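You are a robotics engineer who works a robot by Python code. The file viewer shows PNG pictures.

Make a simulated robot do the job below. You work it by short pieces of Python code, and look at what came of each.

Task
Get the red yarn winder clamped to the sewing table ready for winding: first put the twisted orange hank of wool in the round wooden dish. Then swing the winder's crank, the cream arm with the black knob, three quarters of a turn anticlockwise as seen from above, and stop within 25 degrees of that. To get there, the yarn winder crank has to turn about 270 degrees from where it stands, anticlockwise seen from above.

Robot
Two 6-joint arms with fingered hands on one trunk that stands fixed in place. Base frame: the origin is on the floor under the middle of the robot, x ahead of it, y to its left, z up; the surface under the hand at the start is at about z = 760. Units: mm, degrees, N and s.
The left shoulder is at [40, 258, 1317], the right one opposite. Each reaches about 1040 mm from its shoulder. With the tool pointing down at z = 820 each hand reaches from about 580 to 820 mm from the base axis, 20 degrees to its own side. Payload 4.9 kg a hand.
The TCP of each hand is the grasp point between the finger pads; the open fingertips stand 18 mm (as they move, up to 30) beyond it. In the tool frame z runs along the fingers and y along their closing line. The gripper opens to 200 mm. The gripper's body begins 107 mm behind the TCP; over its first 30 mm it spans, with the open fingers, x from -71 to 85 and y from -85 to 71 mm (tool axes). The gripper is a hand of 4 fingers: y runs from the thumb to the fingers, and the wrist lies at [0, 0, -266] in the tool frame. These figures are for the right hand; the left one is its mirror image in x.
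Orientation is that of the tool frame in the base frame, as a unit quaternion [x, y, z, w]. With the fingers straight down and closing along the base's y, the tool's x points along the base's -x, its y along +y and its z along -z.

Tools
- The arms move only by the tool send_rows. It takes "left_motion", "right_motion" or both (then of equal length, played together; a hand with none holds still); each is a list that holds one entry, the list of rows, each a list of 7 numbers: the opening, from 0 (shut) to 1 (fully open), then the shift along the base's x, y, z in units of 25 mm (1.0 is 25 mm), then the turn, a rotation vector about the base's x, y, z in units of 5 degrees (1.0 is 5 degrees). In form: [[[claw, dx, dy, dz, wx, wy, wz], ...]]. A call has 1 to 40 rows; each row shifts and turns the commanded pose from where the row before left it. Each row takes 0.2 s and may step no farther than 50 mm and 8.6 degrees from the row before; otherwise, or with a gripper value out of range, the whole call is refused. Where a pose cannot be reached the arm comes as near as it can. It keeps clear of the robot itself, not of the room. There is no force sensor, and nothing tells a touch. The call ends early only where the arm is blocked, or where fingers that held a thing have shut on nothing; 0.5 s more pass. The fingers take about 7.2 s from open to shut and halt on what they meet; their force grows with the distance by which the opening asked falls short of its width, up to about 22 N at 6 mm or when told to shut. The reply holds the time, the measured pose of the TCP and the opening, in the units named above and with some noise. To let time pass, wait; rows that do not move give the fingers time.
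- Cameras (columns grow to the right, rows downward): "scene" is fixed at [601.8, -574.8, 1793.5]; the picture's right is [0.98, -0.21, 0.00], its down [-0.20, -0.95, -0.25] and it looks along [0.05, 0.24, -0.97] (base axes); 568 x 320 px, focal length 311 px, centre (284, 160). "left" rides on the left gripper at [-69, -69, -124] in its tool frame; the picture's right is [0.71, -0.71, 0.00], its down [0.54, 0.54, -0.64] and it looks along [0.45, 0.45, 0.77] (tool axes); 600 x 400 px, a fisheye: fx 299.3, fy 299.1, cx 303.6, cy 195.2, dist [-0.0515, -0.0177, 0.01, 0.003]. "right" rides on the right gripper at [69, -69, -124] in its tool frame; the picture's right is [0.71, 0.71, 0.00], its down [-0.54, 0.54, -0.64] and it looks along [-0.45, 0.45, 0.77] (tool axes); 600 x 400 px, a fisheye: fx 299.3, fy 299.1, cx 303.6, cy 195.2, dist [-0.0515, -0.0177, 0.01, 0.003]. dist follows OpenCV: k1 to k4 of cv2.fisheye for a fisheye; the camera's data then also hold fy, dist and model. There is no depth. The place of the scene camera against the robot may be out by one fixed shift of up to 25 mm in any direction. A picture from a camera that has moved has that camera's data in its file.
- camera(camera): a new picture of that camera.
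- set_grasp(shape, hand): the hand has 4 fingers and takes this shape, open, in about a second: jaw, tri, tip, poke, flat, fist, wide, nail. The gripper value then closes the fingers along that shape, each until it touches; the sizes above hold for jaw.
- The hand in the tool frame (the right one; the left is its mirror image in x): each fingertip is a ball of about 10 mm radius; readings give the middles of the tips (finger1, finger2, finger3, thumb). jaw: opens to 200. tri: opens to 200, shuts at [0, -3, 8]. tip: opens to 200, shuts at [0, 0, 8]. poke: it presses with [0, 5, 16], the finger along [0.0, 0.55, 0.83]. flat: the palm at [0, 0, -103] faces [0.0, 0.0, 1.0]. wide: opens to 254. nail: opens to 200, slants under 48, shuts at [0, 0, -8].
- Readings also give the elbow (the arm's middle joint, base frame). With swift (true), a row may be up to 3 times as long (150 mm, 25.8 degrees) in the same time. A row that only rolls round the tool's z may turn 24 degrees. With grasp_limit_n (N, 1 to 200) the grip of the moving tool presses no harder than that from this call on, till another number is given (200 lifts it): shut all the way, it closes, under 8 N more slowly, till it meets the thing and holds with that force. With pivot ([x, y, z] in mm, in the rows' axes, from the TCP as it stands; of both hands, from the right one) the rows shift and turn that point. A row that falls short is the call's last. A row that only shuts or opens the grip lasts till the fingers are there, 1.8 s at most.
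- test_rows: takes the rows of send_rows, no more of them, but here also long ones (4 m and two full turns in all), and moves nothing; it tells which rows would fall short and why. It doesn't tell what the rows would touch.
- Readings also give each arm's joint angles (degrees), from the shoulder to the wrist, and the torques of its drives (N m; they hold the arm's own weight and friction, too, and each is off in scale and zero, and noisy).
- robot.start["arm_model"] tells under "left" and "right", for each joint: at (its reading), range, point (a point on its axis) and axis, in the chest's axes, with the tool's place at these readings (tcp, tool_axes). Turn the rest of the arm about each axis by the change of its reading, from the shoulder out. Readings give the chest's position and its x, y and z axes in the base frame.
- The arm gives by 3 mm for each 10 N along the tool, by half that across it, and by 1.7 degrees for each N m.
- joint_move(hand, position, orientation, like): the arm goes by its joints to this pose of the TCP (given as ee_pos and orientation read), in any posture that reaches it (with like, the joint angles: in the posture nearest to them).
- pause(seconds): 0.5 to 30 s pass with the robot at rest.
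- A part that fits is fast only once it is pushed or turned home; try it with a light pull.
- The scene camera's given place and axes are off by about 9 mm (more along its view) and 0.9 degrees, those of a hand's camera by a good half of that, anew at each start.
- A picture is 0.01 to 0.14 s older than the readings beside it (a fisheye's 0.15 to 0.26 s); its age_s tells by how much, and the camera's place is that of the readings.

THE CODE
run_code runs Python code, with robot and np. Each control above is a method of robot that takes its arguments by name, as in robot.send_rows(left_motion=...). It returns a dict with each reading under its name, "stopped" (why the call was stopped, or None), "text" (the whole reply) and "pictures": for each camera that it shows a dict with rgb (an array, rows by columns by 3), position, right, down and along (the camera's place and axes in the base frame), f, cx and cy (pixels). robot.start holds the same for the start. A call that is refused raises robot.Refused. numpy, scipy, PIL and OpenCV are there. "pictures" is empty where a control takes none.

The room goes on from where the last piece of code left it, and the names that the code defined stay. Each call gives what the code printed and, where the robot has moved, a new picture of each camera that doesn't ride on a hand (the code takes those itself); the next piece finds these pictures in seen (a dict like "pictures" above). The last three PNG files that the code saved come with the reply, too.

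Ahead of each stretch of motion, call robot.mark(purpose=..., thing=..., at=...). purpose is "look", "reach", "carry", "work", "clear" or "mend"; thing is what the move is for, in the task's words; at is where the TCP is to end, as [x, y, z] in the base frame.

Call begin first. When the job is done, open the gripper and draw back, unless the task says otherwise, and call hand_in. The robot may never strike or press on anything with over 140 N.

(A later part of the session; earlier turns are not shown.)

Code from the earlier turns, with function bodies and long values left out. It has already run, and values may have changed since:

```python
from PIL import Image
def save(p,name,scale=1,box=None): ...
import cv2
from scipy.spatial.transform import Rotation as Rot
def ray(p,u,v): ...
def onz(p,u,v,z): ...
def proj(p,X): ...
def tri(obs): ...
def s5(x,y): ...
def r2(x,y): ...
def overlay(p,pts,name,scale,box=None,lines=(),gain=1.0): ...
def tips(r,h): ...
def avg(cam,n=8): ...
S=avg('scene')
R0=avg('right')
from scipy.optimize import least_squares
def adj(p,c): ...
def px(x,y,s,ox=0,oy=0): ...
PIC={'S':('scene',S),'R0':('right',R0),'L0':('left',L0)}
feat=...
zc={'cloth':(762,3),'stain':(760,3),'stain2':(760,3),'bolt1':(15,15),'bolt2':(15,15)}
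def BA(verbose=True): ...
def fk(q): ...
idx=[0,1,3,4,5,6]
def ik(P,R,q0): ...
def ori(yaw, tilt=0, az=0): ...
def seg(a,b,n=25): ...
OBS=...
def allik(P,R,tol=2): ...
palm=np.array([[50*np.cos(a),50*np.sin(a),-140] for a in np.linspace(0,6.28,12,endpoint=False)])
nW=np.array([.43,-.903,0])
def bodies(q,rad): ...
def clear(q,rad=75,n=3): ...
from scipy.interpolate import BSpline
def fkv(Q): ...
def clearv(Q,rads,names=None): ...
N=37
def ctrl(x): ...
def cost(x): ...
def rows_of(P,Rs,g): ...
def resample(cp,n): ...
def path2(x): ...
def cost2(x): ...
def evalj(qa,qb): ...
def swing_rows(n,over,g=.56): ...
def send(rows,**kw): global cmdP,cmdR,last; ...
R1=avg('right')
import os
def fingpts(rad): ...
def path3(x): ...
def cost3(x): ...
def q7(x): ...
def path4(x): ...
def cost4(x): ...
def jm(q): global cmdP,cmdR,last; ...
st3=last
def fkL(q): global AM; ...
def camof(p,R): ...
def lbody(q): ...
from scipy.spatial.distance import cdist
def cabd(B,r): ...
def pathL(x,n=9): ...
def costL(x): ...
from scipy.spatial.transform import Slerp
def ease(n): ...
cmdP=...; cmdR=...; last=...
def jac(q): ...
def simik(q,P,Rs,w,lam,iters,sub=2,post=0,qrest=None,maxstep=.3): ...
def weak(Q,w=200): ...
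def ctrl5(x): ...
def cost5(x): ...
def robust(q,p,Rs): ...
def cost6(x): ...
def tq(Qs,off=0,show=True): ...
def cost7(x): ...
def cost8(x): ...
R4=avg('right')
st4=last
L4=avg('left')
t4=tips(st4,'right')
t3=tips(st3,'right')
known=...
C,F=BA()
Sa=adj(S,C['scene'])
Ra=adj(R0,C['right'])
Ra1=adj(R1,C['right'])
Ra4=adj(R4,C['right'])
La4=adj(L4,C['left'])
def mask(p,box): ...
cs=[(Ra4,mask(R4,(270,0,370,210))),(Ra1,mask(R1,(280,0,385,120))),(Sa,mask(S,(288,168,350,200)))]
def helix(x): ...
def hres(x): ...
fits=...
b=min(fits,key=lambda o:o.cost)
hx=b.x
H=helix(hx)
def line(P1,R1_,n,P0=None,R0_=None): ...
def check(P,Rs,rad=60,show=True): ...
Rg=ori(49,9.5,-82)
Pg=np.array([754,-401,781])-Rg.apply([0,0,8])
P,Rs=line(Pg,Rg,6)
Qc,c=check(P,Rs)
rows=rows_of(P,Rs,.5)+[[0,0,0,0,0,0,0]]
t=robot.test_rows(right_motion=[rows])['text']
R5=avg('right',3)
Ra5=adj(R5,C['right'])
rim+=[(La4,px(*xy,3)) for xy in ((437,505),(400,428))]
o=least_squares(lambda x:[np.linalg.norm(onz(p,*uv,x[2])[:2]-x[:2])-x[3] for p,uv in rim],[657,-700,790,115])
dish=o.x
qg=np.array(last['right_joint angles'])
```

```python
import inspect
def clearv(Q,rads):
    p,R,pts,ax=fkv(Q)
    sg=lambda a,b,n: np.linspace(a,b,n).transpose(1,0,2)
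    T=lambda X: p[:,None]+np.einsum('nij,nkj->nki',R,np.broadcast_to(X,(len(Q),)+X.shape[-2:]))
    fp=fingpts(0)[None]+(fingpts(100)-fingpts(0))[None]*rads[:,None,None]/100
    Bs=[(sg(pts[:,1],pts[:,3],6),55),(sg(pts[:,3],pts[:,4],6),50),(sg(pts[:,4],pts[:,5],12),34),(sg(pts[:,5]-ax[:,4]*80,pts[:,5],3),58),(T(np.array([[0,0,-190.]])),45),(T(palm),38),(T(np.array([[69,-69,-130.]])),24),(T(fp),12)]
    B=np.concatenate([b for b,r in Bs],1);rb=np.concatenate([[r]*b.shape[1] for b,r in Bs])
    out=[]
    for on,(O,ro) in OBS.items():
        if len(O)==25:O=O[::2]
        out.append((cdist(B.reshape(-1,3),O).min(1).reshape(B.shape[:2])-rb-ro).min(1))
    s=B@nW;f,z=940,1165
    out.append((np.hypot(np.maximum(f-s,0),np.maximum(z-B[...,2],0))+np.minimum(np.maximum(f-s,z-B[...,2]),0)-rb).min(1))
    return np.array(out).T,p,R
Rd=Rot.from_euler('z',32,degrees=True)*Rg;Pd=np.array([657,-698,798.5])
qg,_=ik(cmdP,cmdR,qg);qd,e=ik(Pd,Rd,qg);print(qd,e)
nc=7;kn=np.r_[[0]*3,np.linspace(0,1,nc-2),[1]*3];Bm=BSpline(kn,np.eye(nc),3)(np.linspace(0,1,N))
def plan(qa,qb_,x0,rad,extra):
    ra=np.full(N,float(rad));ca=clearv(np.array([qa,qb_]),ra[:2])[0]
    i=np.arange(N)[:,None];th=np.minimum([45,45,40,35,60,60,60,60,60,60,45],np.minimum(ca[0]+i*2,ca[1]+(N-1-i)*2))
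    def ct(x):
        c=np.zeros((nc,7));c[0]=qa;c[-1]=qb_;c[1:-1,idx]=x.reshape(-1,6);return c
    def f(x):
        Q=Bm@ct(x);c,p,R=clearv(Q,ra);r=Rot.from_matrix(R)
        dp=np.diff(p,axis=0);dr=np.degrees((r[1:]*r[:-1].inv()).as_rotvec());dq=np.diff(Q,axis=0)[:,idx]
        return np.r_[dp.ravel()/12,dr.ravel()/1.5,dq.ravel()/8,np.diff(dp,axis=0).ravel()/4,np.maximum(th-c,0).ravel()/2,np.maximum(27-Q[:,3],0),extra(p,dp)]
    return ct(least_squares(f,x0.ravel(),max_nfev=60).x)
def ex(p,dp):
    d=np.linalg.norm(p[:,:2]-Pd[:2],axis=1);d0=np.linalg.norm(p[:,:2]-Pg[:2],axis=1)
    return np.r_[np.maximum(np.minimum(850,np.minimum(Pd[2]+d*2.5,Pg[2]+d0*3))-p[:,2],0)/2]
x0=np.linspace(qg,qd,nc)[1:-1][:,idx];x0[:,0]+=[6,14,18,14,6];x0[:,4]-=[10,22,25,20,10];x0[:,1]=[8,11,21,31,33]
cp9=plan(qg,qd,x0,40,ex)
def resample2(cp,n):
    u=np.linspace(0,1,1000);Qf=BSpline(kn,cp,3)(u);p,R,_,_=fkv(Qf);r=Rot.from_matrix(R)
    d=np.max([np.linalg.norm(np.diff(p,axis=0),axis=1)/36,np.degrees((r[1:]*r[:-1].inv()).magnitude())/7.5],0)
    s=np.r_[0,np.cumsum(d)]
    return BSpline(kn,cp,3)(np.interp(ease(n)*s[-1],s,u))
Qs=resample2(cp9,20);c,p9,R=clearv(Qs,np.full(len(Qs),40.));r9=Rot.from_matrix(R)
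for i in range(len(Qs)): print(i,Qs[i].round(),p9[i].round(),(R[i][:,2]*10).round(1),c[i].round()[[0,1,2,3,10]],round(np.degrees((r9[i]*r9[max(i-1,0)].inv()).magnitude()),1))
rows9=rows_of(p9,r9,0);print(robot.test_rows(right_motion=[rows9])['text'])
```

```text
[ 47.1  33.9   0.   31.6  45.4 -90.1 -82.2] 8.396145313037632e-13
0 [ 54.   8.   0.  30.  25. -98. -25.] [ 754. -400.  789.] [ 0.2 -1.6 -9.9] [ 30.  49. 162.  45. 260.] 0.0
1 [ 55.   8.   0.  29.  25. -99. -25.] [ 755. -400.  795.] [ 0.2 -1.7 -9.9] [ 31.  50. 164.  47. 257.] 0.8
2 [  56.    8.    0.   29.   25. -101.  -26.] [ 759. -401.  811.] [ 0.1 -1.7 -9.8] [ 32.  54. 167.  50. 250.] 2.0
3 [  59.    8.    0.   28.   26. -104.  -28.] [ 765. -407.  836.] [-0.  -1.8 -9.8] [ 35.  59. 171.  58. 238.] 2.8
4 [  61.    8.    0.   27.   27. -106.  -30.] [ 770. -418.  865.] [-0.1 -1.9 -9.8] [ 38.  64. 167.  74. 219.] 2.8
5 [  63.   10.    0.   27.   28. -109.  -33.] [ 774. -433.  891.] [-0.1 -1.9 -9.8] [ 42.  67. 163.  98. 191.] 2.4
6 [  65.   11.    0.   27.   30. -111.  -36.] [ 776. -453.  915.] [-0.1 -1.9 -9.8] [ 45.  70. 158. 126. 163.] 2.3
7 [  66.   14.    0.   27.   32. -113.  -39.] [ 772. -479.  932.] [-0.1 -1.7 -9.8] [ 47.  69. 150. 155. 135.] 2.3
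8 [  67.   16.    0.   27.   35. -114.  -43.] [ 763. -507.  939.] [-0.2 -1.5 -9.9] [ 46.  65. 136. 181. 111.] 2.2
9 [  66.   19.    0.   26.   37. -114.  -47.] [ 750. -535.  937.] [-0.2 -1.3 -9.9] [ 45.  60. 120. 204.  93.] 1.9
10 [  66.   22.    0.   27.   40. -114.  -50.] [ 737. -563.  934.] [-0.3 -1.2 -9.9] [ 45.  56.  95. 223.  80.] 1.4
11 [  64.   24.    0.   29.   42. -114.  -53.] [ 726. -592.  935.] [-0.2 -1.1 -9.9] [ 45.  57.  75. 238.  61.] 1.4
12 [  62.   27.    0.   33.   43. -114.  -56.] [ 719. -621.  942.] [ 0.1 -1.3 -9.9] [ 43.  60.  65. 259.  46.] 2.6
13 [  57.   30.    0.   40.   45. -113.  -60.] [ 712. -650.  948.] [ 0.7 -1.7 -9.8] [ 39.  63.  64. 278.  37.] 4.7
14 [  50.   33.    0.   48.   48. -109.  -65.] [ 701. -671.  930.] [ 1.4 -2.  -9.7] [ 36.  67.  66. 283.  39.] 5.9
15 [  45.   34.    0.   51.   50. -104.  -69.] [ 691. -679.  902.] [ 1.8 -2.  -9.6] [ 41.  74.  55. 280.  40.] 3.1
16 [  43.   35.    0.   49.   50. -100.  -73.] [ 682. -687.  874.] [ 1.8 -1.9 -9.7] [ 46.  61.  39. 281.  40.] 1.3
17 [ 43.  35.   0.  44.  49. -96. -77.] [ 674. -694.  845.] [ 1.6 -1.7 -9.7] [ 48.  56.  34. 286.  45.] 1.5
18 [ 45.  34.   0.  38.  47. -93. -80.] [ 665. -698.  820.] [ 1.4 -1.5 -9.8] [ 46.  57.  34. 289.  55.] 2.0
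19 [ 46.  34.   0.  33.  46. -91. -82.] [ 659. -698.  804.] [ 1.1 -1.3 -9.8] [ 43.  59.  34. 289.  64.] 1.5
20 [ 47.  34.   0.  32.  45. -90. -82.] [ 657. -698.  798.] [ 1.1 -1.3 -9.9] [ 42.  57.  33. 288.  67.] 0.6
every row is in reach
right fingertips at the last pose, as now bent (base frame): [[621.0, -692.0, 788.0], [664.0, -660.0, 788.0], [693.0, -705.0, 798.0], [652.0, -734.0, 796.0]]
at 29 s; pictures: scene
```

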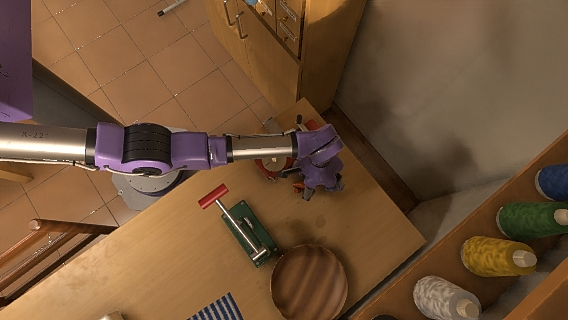

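```python
robot.mark(purpose='carry',thing='twisted orange hank of wool',at=Pd.tolist())
send(rows9)
R6=avg('right',4);S6=avg('scene',3);st6=last
overlay(adj(R6,C['right']),[],'r.png',2,gain=1.5,lines=[[[dish[0]+dish[3]*np.cos(a),dish[1]+dish[3]*np.sin(a),dish[2]] for a in np.linspace(0,6.283,60)]])
overlay(adj(S6,C['scene']),[],'s.png',3,gain=1.5)
```

```text
stopped: None
time_s: 33.0
right_ee_pos: [658.6, -696.7, 797.9]
right_orientation: [0.078, 0.993, -0.059, 0.06]
right_grip_width: 62.9
right_shape: jaw
right_fingertips: [[36.1, 0.2, 4.9], [-0.5, 37.4, 5.3], [-34.8, -1.4, 4.8], [-0.5, -35.2, 5.0]]
right_joint angles: [46.9, 33.8, 0.0, 31.9, 45.6, -89.9, -82.3]
right_joint torques: [25.23, 15.89, -0.52, 12.85, -0.43, -0.17, 0.06]
right_elbow: [288.5, -464.1, 1131.3]
right joints allow a turn about the tool's z of: [250.0, -90.0]
cmd [ 657.  -698.   798.5] err [ 1.6  1.3 -0.6] [-0.  -0.2  0. ]
at 33 s; pictures: scene, r.png, s.png
```

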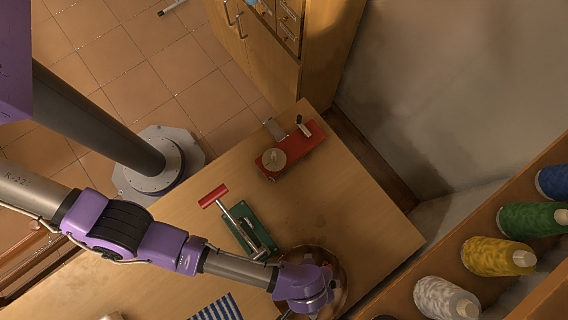

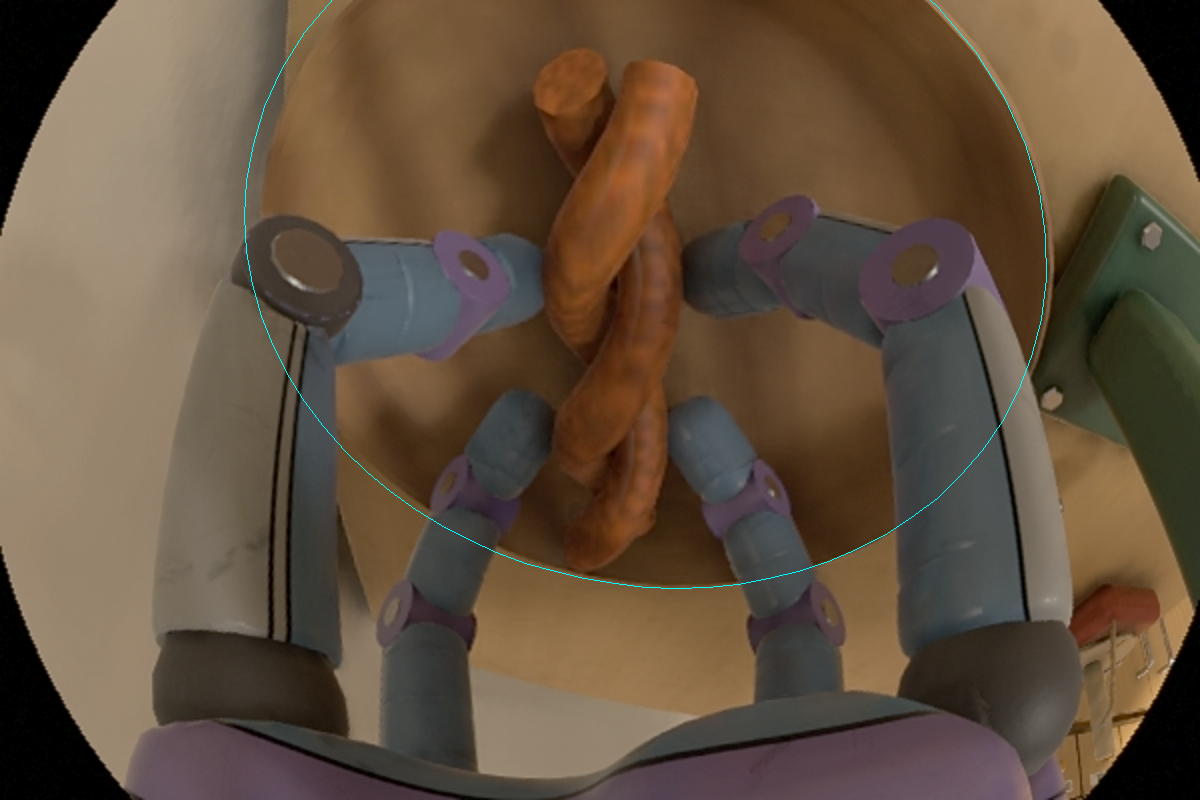

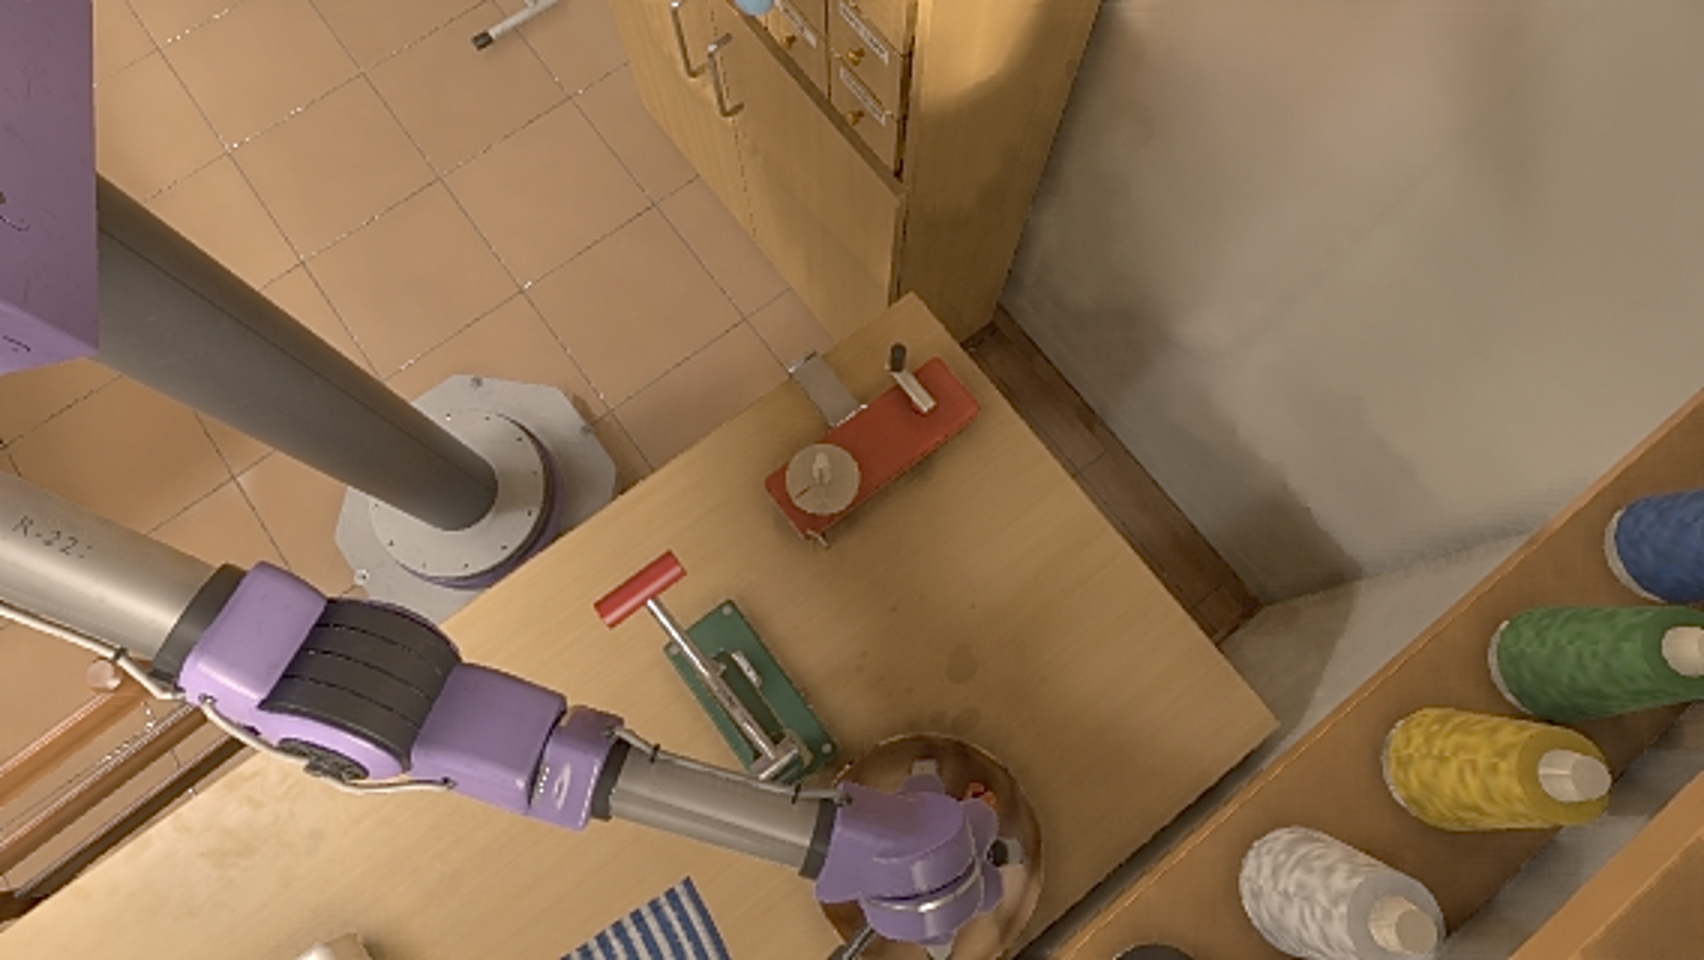

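```python
cor=np.array([onz(Sa,*px(*xy,12,245,100),782) for xy in ((808,220),(990,432),(110,722),(285,960))]);print(cor)
m1=cor[:2].mean(0);m2=cor[2:].mean(0);ud=(m1-m2)/np.linalg.norm(m1-m2);print(np.degrees(np.arctan2(ud[1],ud[0])))
K=F['knobtop'];axp=m2+ud*((K-m2)@ud);print(axp,np.linalg.norm((K-axp)[:2]))
print('knob base',tri([(Ra4,*px(1660,492,3)),(Ra,*px(992,790,8,300,140)),(Sa,*px(648,262,12,245,100))]))
print('arm end',tri([(Ra5,*px(1071,520,2)),(Ra,*px(778,824,8,300,140)),(Sa,*px(783,428,12,245,100))]))
def circ(c,r,z): return [[c[0]+r*np.cos(a),c[1]+r*np.sin(a),z] for a in np.linspace(0,6.283,40)]
def crank(ax,rad,ang):
    u=np.array([np.cos(np.radians(ang)),np.sin(np.radians(ang))]);v=np.array([-u[1],u[0]]);k=ax[:2]+rad*u
    return [circ(ax,11,783),circ(ax,11,796),circ(k,8,848),circ(k,8,805),[[*(ax[:2]+a*u+b*v),805] for a,b in ((-8,-8),(-8,8),(rad+8,8),(rad+8,-8),(-8,-8))]]
rad0=np.linalg.norm((K-axp)[:2]);ang0=np.degrees(np.arctan2(*(K-axp)[[1,0]]));print(ang0)
ln=crank(axp,rad0,ang0)
overlay(Ra5,[],'a.png',9,(500,190,600,290),lines=ln,gain=1.6);overlay(Ra,[],'b.png',15,(380,215,440,275),lines=ln,gain=1.6);overlay(Sa,[],'c.png',18,(283,107,333,157),lines=ln,gain=1.6);overlay(Ra4,[],'d.png',9,(500,125,600,225),lines=ln,gain=1.6)
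im=Image.new('RGB',(1800,1800))
for i,n in enumerate('abcd'): im.paste(Image.open(n+'.png'),(900*(i%2),900*(i//2)));os.remove(n+'.png')
im.save('m.png')
```

```text
[[ 791.6 -182.2  782. ]
 [ 826.5 -255.5  782. ]
 [ 567.8 -285.1  782. ]
 [ 601.3 -360.9  782. ]]
24.89437270472848
[ 762.9 -240.3  782. ] 52.48935607286772
knob base (array([ 741.2, -193.3,  803.8]), [0.4, 0.1, 0.4])
arm end (array([ 765. , -249.6,  806.9]), [0.9, 0.8, 0.6])
114.8943727047285
at 33 s; pictures: m.png
```

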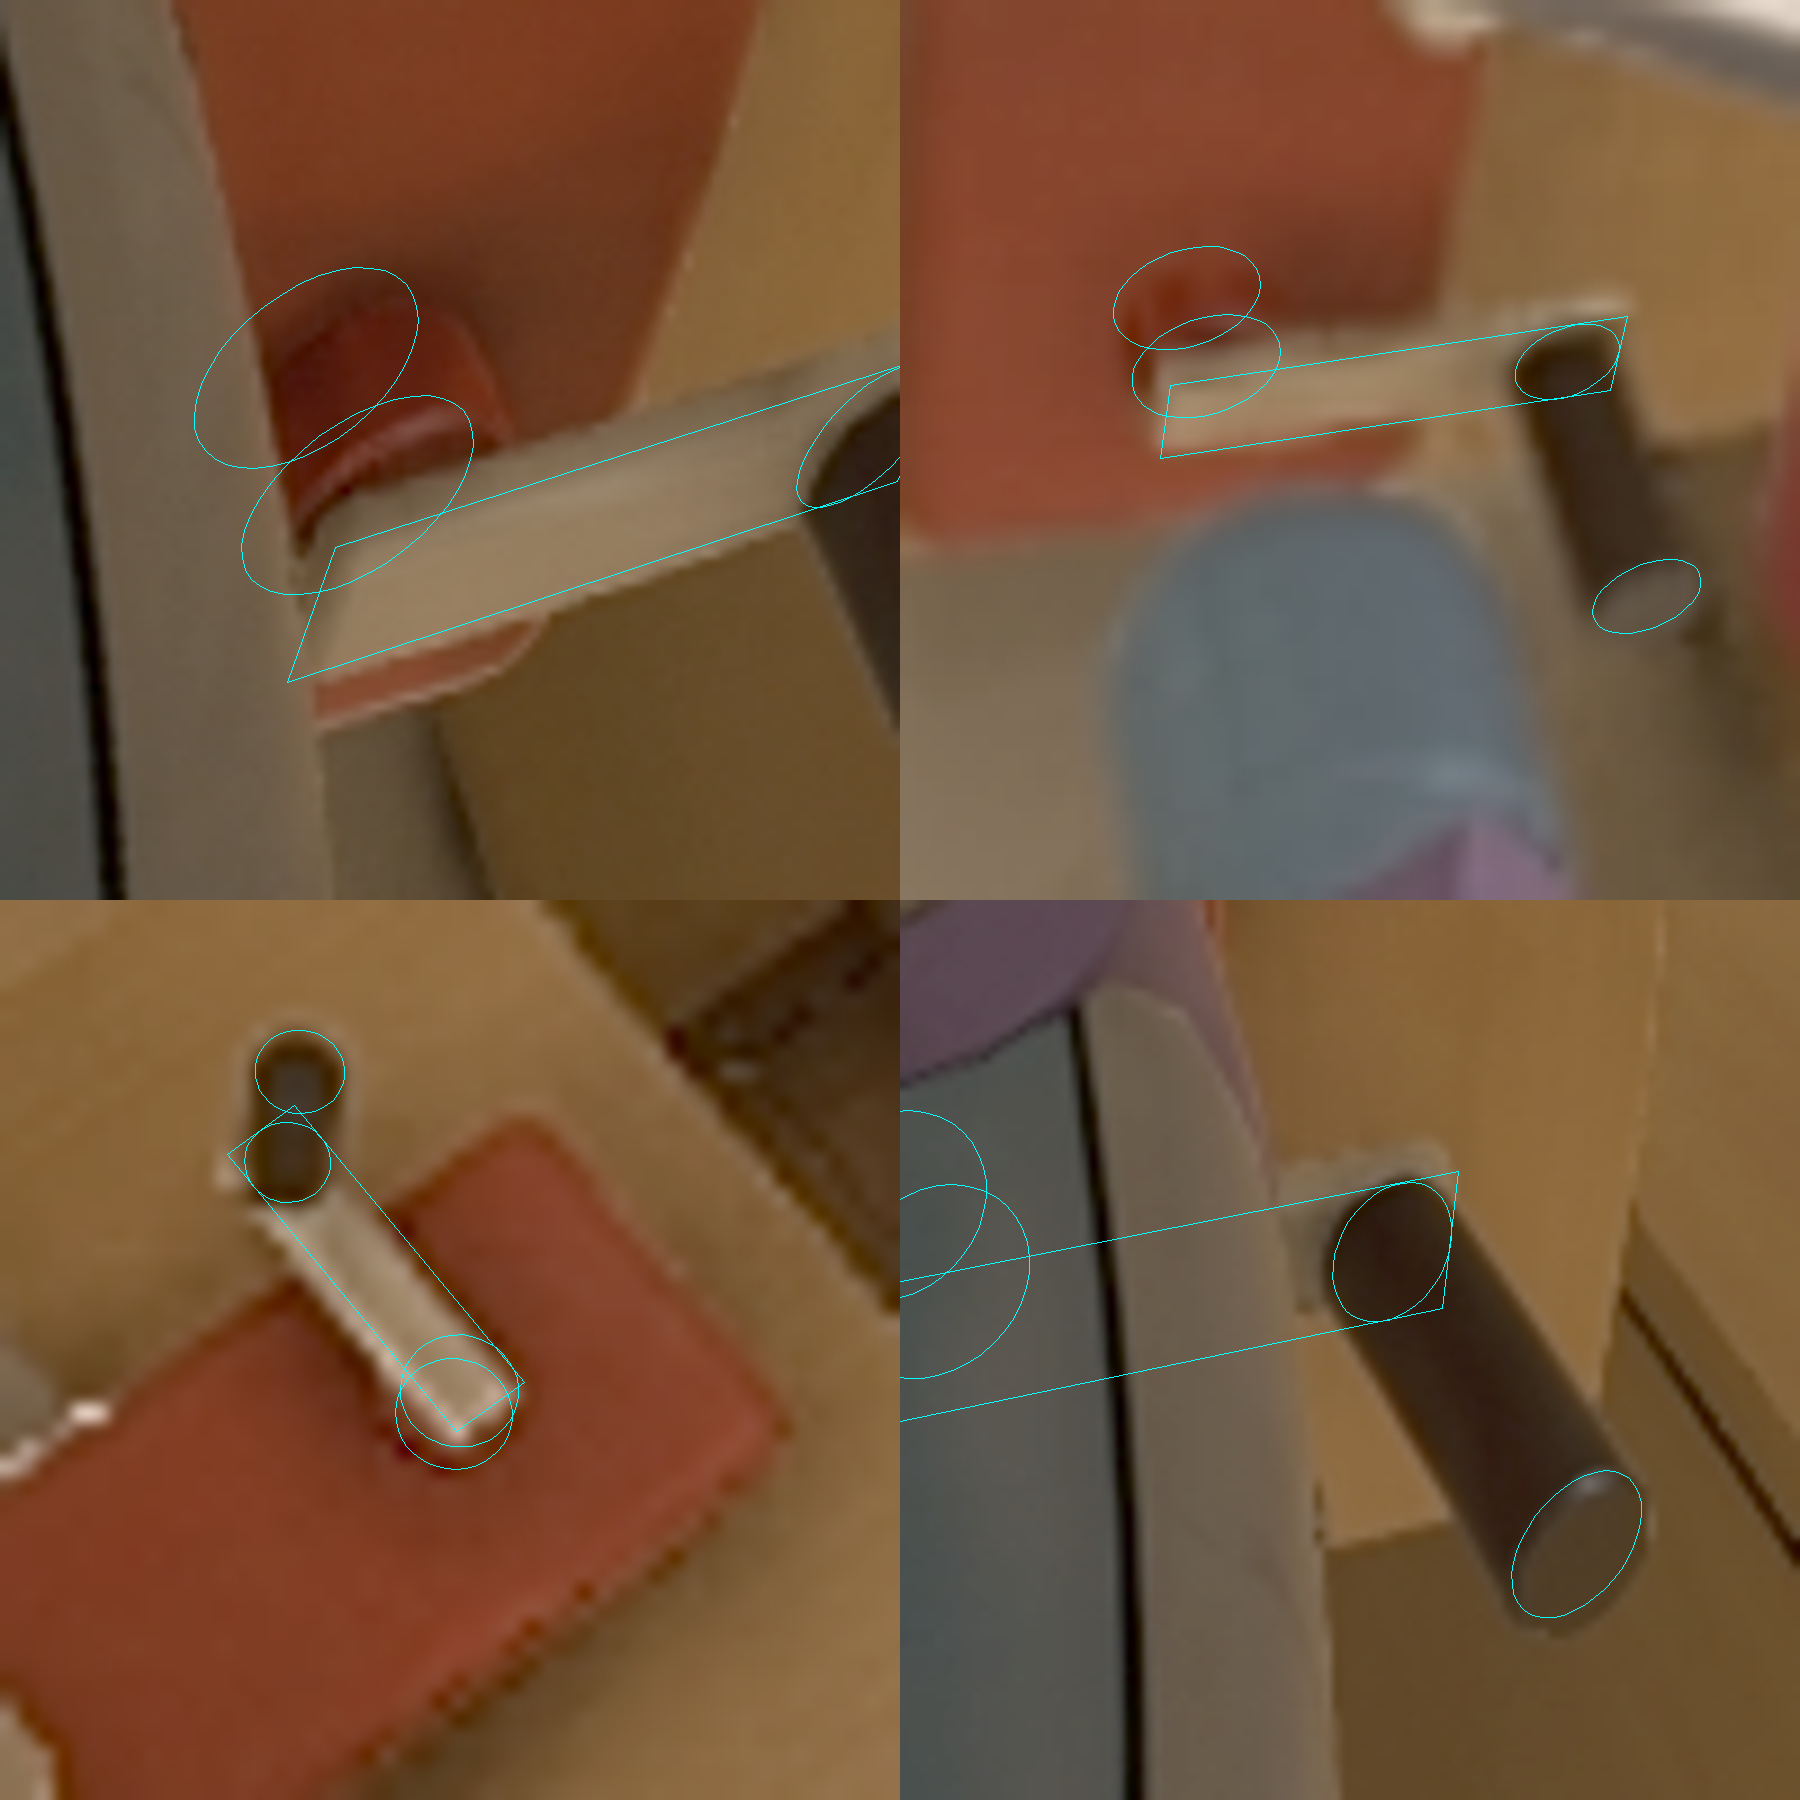

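```python
gt=tri([(Sa,*px(365,985,12,245,100)),(Ra1,*px(1280,22,3))]);print('guide',gt)
OBS['spindle']=(np.r_[seg(F['spindle'],F['spindle']-[0,0,70],8),seg(gt[0],gt[0]-[0,0,70],8)],10)
axp=np.array([763.3,-240.2,0]);rad0=52.3
def knobP(a,R,z=829): return np.array([axp[0]+rad0*np.cos(np.radians(a)),axp[1]+rad0*np.sin(np.radians(a)),z])-R.apply([0,0,7])
for yaw,tilt,az in ((69,9,0),(69,11,0),(75,11,0),(63,11,0)):
    Rk=ori(yaw,tilt,az);A=np.linspace(115,390,20)
    Qc,c=check([knobP(a,Rk) for a in A],[Rk]*20,20,False);print(yaw,tilt,c.min(0),Qc[:,3].min())
Rk=ori(69,11,0);Pk=knobP(115,Rk);Pkh=Pk+[0,0,55]
qk,e=ik(Pkh,Rk,qg);qd2,_=ik(Pd-[0,0,2],Rd,qd);print(qk,e)
nc=8;kn=np.r_[[0]*3,np.linspace(0,1,nc-2),[1]*3];Bm=BSpline(kn,np.eye(nc),3)(np.linspace(0,1,N))
def ex(p,dp):
    d=np.linalg.norm(p[:,:2]-Pd[:2],axis=1);d0=np.linalg.norm(p[:,:2]-Pkh[:2],axis=1)
    return np.r_[np.maximum(np.minimum(905,np.minimum(Pd[2]-2+d*3.5,Pkh[2]+d0*.6))-p[:,2],0)/2]
x0=np.array([Qs[18],Qs[15],Qs[12],Qs[8],[62,5,0,35,30,-115,-30],[50,-4,0,55,35,-122,-25]])[:,idx]
cp10=plan(qd2,qk,x0,52,ex)
Q10=resample2(cp10,22);c,p10,R=clearv(Q10,np.full(len(Q10),52.));r10=Rot.from_matrix(R)
for i in range(len(Q10)): print(i,Q10[i].round(),p10[i].round(),(R[i][:,2]*10).round(1),c[i].round()[[0,1,2,3,4,10]],round(np.degrees((r10[i]*r10[max(i-1,0)].inv()).magnitude()),1))
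rows10=[[.44,0,0,-.04,0,0,0]]*2+[[.44,0,0,0,0,0,0]]*3+rows_of(p10,r10,[.44]*5+[.25]*17);print(robot.test_rows(right_motion=[rows10])['text'])
```

```text
guide (array([ 620.1, -387.8,  859.3]), [0.7, 0.7])
69 9 [ 75.5  90.1 215.9  21.7 243.4 312.4 438.7 363.4 343.4 266.2 309.4] 27.111174442492747
69 11 [ 77.9  91.4 214.3  20.3 244.9 313.8 440.9 366.7 340.9 258.8 313.6] 34.071466773201344
75 11 [ 77.9  91.4 207.5  18.2 244.9 313.8 440.9 366.7 340.9 258.8 313.6] 34.072780578730026
63 11 [ 77.9  91.4 222.1  12.5 244.9 313.8 440.9 366.7 340.9 258.8 313.6] 34.070181703202216
[  39.9   -6.9    0.    68.9   35.6 -121.3  -24.9] 7.610979196836098e-13
0 [ 47.  34.   0.  31.  45. -90. -83.] [ 657. -698.  797.] [ 1.1 -1.3 -9.9] [ 41.  55.  33. 203. 420.  69.] 0.0
1 [ 47.  34.   0.  33.  45. -91. -81.] [ 659. -699.  803.] [ 1.1 -1.4 -9.8] [ 42.  58.  34. 204. 422.  65.] 0.7
2 [ 45.  34.   0.  37.  45. -93. -78.] [ 664. -701.  821.] [ 1.2 -1.7 -9.8] [ 43.  57.  35. 206. 425.  55.] 1.8
3 [ 44.  35.   0.  44.  46. -97. -74.] [ 671. -699.  850.] [ 1.4 -2.  -9.7] [ 44.  57.  35. 205. 428.  45.] 2.4
4 [  42.   35.    0.   51.   49. -102.  -70.] [ 678. -689.  882.] [ 1.7 -2.2 -9.6] [ 46.  62.  40. 202. 407.  43.] 1.9
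5 [  42.   35.    0.   55.   53. -107.  -66.] [ 685. -672.  911.] [ 1.9 -2.  -9.6] [ 46.  74.  52. 197. 386.  49.] 1.7
6 [  45.   35.    0.   55.   59. -113.  -63.] [ 692. -648.  934.] [ 1.8 -1.2 -9.8] [ 45.  65.  43. 193. 368.  49.] 4.4
7 [  50.   33.    0.   52.   64. -119.  -59.] [ 701. -619.  952.] [ 1.5 -0.2 -9.9] [ 44.  62.  40. 193. 352.  44.] 6.1
8 [  54.   31.    0.   47.   67. -124.  -56.] [ 711. -590.  965.] [ 1.2  0.6 -9.9] [ 43.  70.  52. 187. 335.  42.] 5.1
9 [  58.   29.    0.   43.   68. -127.  -53.] [ 724. -559.  975.] [ 0.9  1.1 -9.9] [ 44.  67.  74. 176. 314.  48.] 3.2
10 [  61.   26.    0.   40.   65. -128.  -50.] [ 738. -528.  981.] [ 0.7  1.1 -9.9] [ 47.  63. 102. 161. 287.  61.] 1.5
11 [  63.   22.    0.   39.   62. -127.  -47.] [ 752. -497.  984.] [ 0.6  1.  -9.9] [ 50.  61. 132. 149. 259.  81.] 1.4
12 [  63.   19.    0.   39.   59. -127.  -44.] [ 765. -465.  984.] [  0.5   0.7 -10. ] [ 49.  62. 156. 140. 231. 105.] 1.7
13 [  63.   16.    0.   41.   56. -127.  -41.] [ 774. -432.  981.] [  0.6   0.5 -10. ] [ 46.  64. 172. 134. 208. 133.] 1.6
14 [  61.   13.    0.   44.   54. -127.  -38.] [ 779. -398.  976.] [  0.7   0.4 -10. ] [ 45.  65. 187. 130. 190. 164.] 1.2
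15 [  58.   10.    0.   48.   54. -128.  -34.] [ 779. -365.  967.] [  0.9   0.4 -10. ] [ 46.  67. 201. 119. 179. 197.] 1.1
16 [  55.    7.    0.   53.   53. -128.  -31.] [ 776. -332.  956.] [ 1.   0.3 -9.9] [ 52.  74. 215. 101. 173. 231.] 1.1
17 [  51.    5.    0.   57.   51. -128.  -29.] [ 770. -300.  944.] [ 1.2  0.3 -9.9] [ 66.  86. 231.  88. 169. 266.] 1.3
18 [  48.    2.    0.   61.   47. -127.  -27.] [ 763. -269.  931.] [ 1.4  0.2 -9.9] [ 88. 105. 250.  84. 170. 301.] 1.5
19 [  45.   -2.    0.   65.   43. -125.  -25.] [ 754. -239.  917.] [ 1.6  0.1 -9.9] [114. 129. 271.  90. 175. 337.] 1.6
20 [  42.   -4.    0.   67.   39. -123.  -25.] [ 747. -214.  903.] [ 1.8  0.  -9.8] [138. 152. 290.  79. 184. 368.] 1.3
21 [  40.   -6.    0.   69.   37. -122.  -25.] [ 742. -198.  894.] [ 1.9  0.  -9.8] [154. 166. 301.  72. 193. 386.] 0.7
22 [  40.   -7.    0.   69.   36. -121.  -25.] [ 740. -193.  891.] [ 1.9  0.  -9.8] [159. 172. 305.  70. 197. 393.] 0.2
every row is in reach
right fingertips at the last pose, as now bent (base frame): [[708.0, -179.0, 880.0], [754.0, -158.0, 888.0], [772.0, -205.0, 892.0], [729.0, -225.0, 884.0]]
at 33 s; pictures: scene
```

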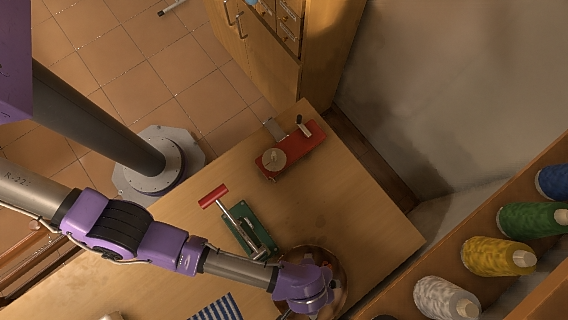

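```python
Pb=np.r_[p9[20:6:-1],[[783,-445,931],[790,-410,929],[790,-375,926],[786,-340,922],[778,-305,917],[767,-271,912],[756,-239,905],[747,-214,898],[742,-198,893],Pkh]]
Pb[0,2]-=2;Pb[1,2]-=1
Zs=list(r9[20:6:-1].apply([0,0,1]));z1=Rk.apply([0,0,1]);Zs+=[Zs[-1]+(z1-Zs[-1])*u for u in (.05,.13,.24,.38,.53,.68,.82,.92,.98,1)]
Zs=np.array(Zs);Zs/=np.linalg.norm(Zs,axis=1)[:,None]
yw=np.linspace(81,69,len(Pb))
Rb=Rot.concatenate([ori(y,np.degrees(np.arccos(-z[2])),np.degrees(np.arctan2(z[1],z[0]))) for y,z in zip(yw,Zs)])
print(np.degrees((Rb[0]*cmdR.inv()).magnitude()))
Qc,c=check(Pb,Rb,57)
rows=[[0,0,0,-.08,0,0,0],[.47,0,0,0,0,0,0]]+rows_of(Pb,Rb,[.47]*5+[.25]*18)
t=robot.test_rows(right_motion=[rows])['text'];print(t);assert t.startswith('every') and c.min()>30
robot.mark(purpose='carry',thing='twisted orange hank of wool',at=Pb[0].round().tolist())
robot.mark(purpose='clear',thing='twisted orange hank of wool',at=Pb[0].round().tolist())
send(rows[:2])
robot.mark(purpose='reach',thing="the crank's black knob",at=Pkh.round().tolist())
send(rows[2:])
R7=avg('right');S7=avg('scene',3);st7=last
overlay(adj(R7,C['right']),list(tips(last,'right')),'r.png',3,gain=1.5,lines=crank(axp,rad0,115.2))
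overlay(adj(S7,C['scene']),[],'s.png',3,gain=1.5)
```

```text
4.476642740969215e-14
[ 657. -698.  796.] [ 47.  34.   0.  31.  45. -90. -83.] 0.0 [ 41.  55.  33. 201. 420. 218.  69.]
[ 659. -698.  803.] [ 47.  34.   0.  33.  46. -91. -81.] 0.0 [ 43.  58.  34. 202. 422. 215.  65.]
[ 665. -698.  820.] [ 45.  34.   0.  38.  47. -93. -78.] 0.0 [ 46.  57.  34. 203. 426. 207.  55.]
[ 674. -694.  845.] [ 43.  35.   0.  44.  49. -96. -75.] 0.0 [ 48.  56.  34. 201. 430. 199.  45.]
[ 682. -687.  874.] [  43.   35.    0.   49.   50. -100.  -71.] 0.0 [ 46.  62.  40. 199. 413. 197.  40.]
[ 691. -679.  902.] [  45.   34.    0.   51.   50. -104.  -67.] 0.0 [ 41.  74.  56. 202. 390. 206.  40.]
[ 701. -671.  930.] [  50.   33.    0.   48.   48. -109.  -65.] 0.0 [ 36.  67.  62. 210. 365. 231.  39.]
[ 712. -650.  948.] [  57.   30.    0.   40.   45. -113.  -64.] 0.0 [ 39.  63.  61. 209. 339. 273.  37.]
[ 719. -621.  942.] [  62.   27.    0.   33.   43. -114.  -62.] 0.0 [ 43.  60.  59. 193. 322. 296.  46.]
[ 726. -592.  935.] [  64.   24.    0.   29.   42. -114.  -60.] 0.0 [ 45.  57.  66. 176. 305. 313.  61.]
[ 737. -563.  934.] [  66.   22.    0.   27.   40. -114.  -58.] 0.0 [ 45.  56.  84. 163. 286. 327.  79.]
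[ 750. -535.  937.] [  66.   19.    0.   26.   37. -114.  -55.] 0.0 [ 45.  60. 108. 146. 264. 338.  92.]
[ 763. -507.  939.] [  67.   16.    0.   27.   35. -114.  -52.] 0.0 [ 46.  65. 134. 131. 243. 348. 110.]
[ 772. -479.  932.] [  66.   14.    0.   27.   32. -113.  -50.] 0.0 [ 47.  69. 150. 114. 229. 355. 134.]
[ 783. -445.  931.] [  67.   11.    0.   26.   31. -111.  -48.] 0.0 [ 59.  84. 170. 107. 213. 365. 157.]
[ 790. -410.  929.] [  66.    9.    0.   28.   32. -112.  -45.] 0.0 [ 66.  92. 189. 106. 201. 371. 183.]
[ 790. -375.  926.] [  62.    7.    0.   35.   34. -116.  -40.] 0.0 [ 67.  92. 206. 100. 193. 370. 213.]
[ 786. -340.  922.] [  58.    4.    0.   43.   36. -119.  -36.] 0.0 [ 72.  95. 222.  83. 189. 368. 244.]
[ 778. -305.  917.] [  53.    2.    0.   51.   38. -121.  -32.] 0.0 [ 83. 105. 238.  73. 188. 368. 278.]
[ 767. -271.  912.] [  49.   -0.    0.   58.   39. -123.  -29.] 0.0 [100. 119. 256.  74. 186. 369. 312.]
[ 756. -239.  905.] [  45.   -3.    0.   63.   39. -123.  -27.] 0.0 [122. 137. 274.  85. 186. 372. 344.]
[ 747. -214.  898.] [  42.   -5.    0.   67.   37. -122.  -26.] 0.0 [141. 155. 290.  76. 190. 374. 371.]
[ 742. -198.  893.] [  41.   -6.    0.   68.   36. -122.  -25.] 0.0 [155. 167. 301.  71. 195. 377. 387.]
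[ 740. -193.  891.] [  40.   -7.    0.   69.   36. -121.  -25.] 0.0 [159. 172. 304.  69. 197. 377. 393.]
every row is in reach
right fingertips at the last pose, as now bent (base frame): [[708.0, -180.0, 879.0], [754.0, -158.0, 888.0], [772.0, -206.0, 892.0], [729.0, -225.0, 883.0]]
stopped: None
time_s: 34.5
right_ee_pos: [657.6, -698.4, 796.5]
right_orientation: [0.078, 0.993, -0.059, 0.06]
right_grip_width: 95.1
right_shape: jaw
right_fingertips: [[56.5, -0.3, 8.2], [-0.2, 57.2, 7.7], [-56.5, -0.3, 8.0], [0.7, -57.9, 8.5]]
right_joint angles: [47.2, 33.8, 0.0, 31.2, 45.2, -89.4, -82.7]
right_joint torques: [24.99, 15.51, -0.26, 11.94, -0.32, -0.05, 0.06]
right_elbow: [288.8, -465.5, 1129.2]
right joints allow a turn about the tool's z of: [250.0, -90.0]
cmd [ 657.  -698.   796.5] err [ 0.6 -0.4 -0. ] [-0.  -0.2  0. ]
stopped: None
time_s: 39.6
right_ee_pos: [740.5, -191.9, 888.6]
right_orientation: [0.181, 0.979, 0.016, 0.094]
right_grip_width: 50.3
right_shape: jaw
right_fingertips: [[35.0, 0.0, 7.4], [0.7, 35.5, 8.0], [-35.5, -0.8, 8.2], [-0.1, -34.3, 8.1]]
right_joint angles: [39.8, -7.0, 0.0, 68.8, 35.1, -120.9, -25.2]
right_joint torques: [28.27, -1.61, -0.94, 12.6, -0.18, -0.06, 0.03]
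right_elbow: [302.6, -211.4, 1054.7]
right joints allow a turn about the tool's z of: [190.0, -140.0]
cmd [ 739.9 -192.8  890.9] err [ 0.6  0.9 -2.3] [-0.2  0.1  0. ]
at 40 s; pictures: scene, r.png, s.png
```

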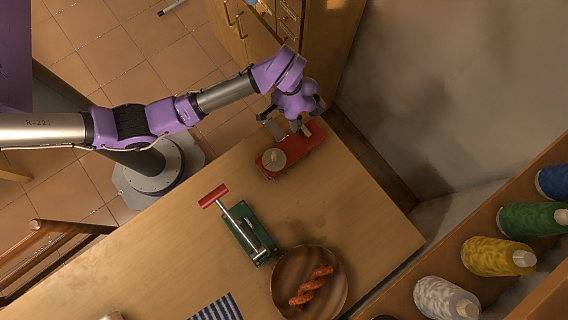

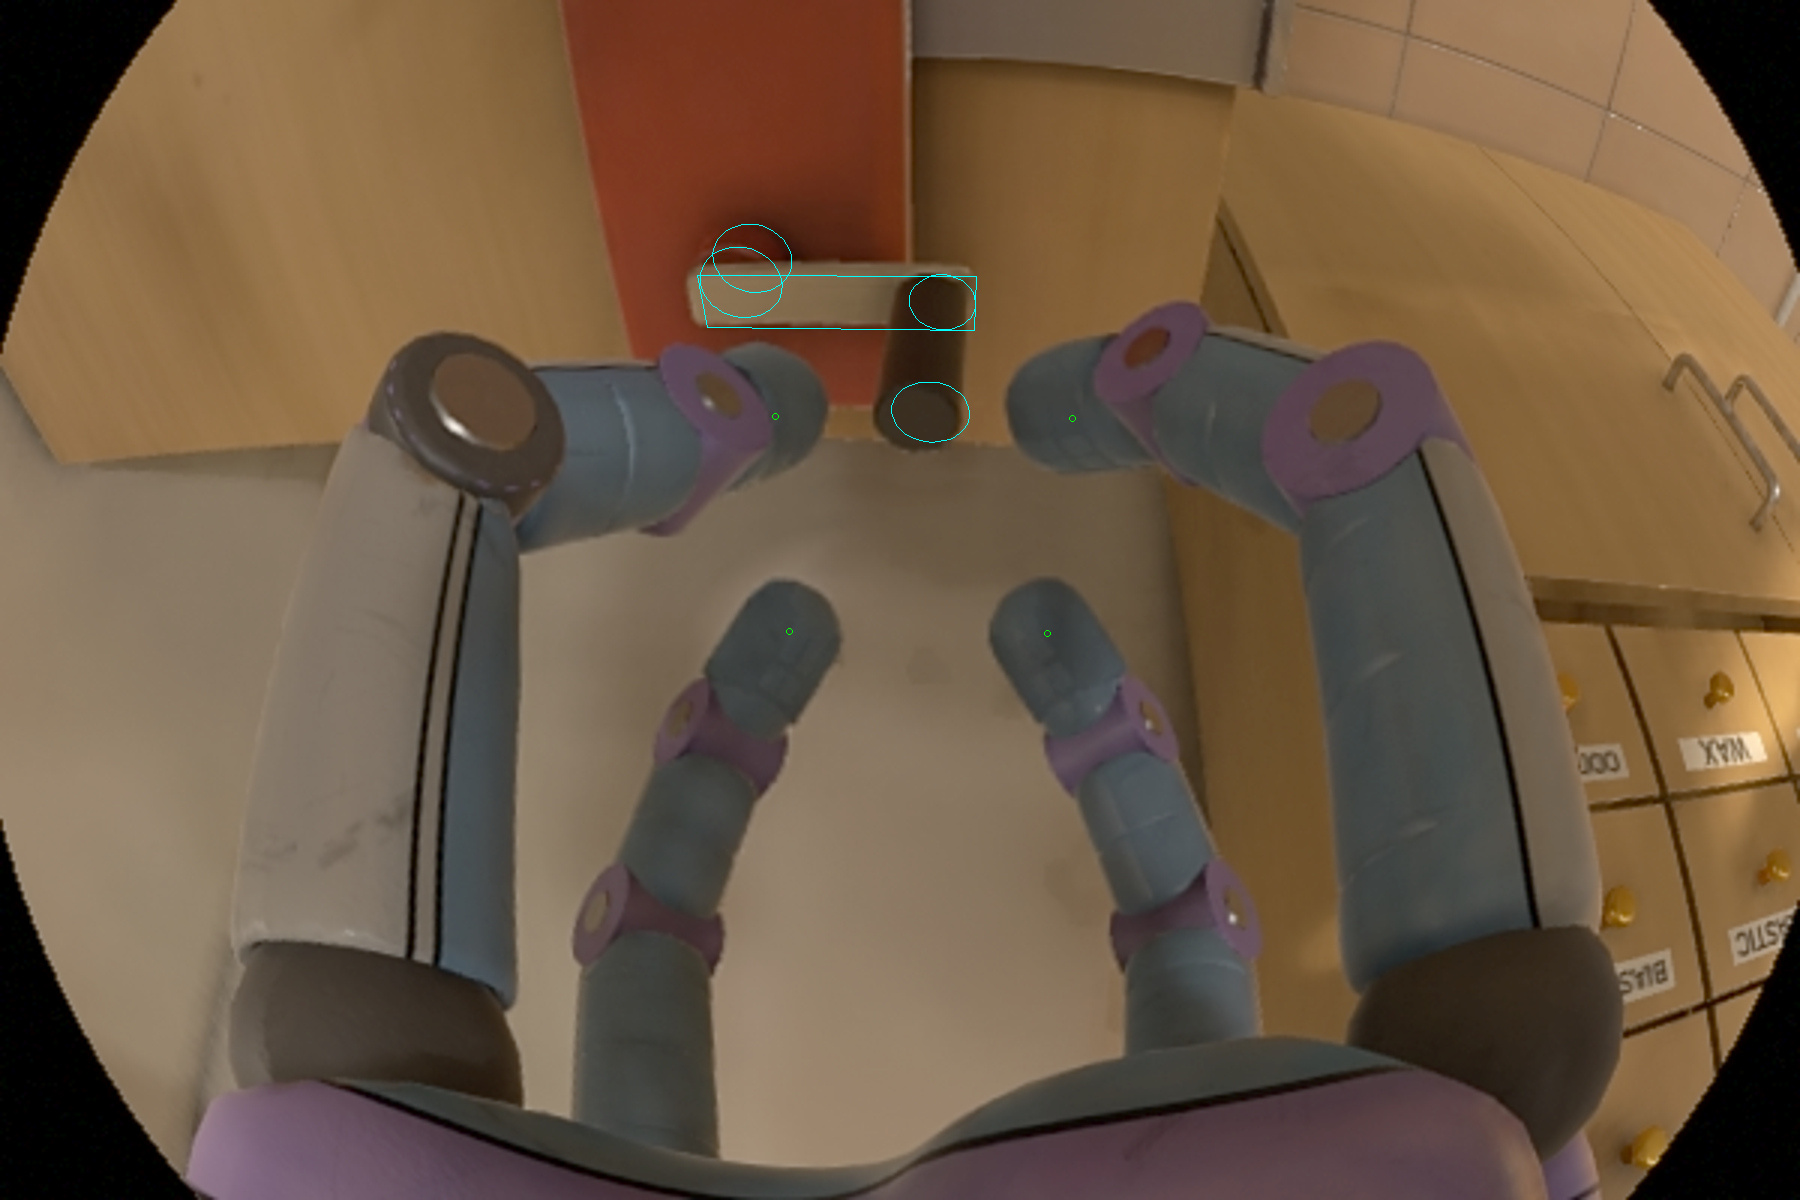

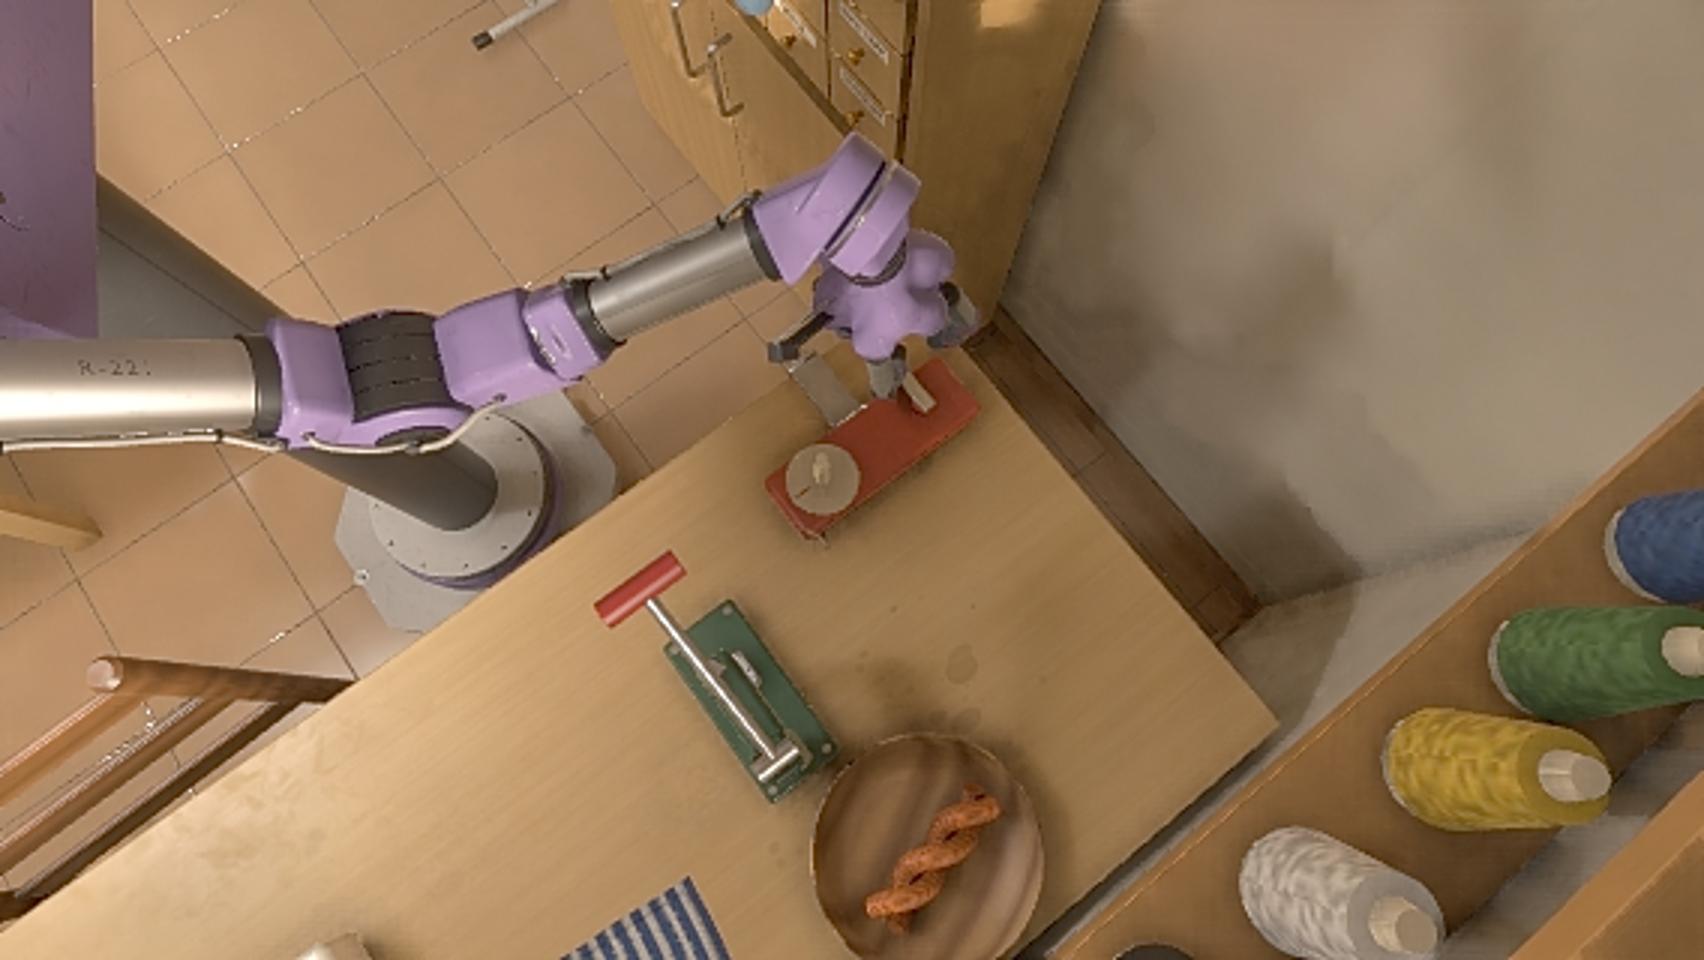

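```python
axp=np.array([763.8,-241.5,0]);rad0=52.4
Pk=knobP(115.2,Rk,830)
P,Rs=line(Pk,Rk,4)
rows=rows_of(P,Rs,[.25,.2,.18,.16])+[[.08,0,0,0,0,0,0]]
robot.mark(purpose='reach',thing="the crank's black knob",at=Pk.round().tolist())
send(rows,grasp_limit_n=200)
R8=avg('right',4);st8=last
overlay(adj(R8,C['right']),list(tips(last,'right')),'r.png',2,gain=1.5,lines=crank(axp,rad0,115.2))
```

```text
stopped: None
time_s: 41.5
right_ee_pos: [738.6, -193.5, 836.7]
right_orientation: [0.179, 0.979, 0.015, 0.093]
right_grip_width: 30.8
right_shape: jaw
right_fingertips: [[17.0, 0.0, 3.0], [-0.1, 13.8, 2.8], [-15.4, -0.3, 2.6], [0.6, -17.7, 4.0]]
right_joint angles: [38.2, -6.4, 0.0, 63.9, 30.4, -111.5, -30.1]
right_joint torques: [28.42, -0.79, -0.47, 13.92, -0.46, -0.02, 0.1]
right_elbow: [294.4, -214.7, 1044.9]
right joints allow a turn about the tool's z of: [200.0, -140.0]
cmd [ 740.2 -194.1  836.9] err [-1.6  0.6 -0.2] [-0.3  0.2  0.3]
at 42 s; pictures: scene, r.png
```

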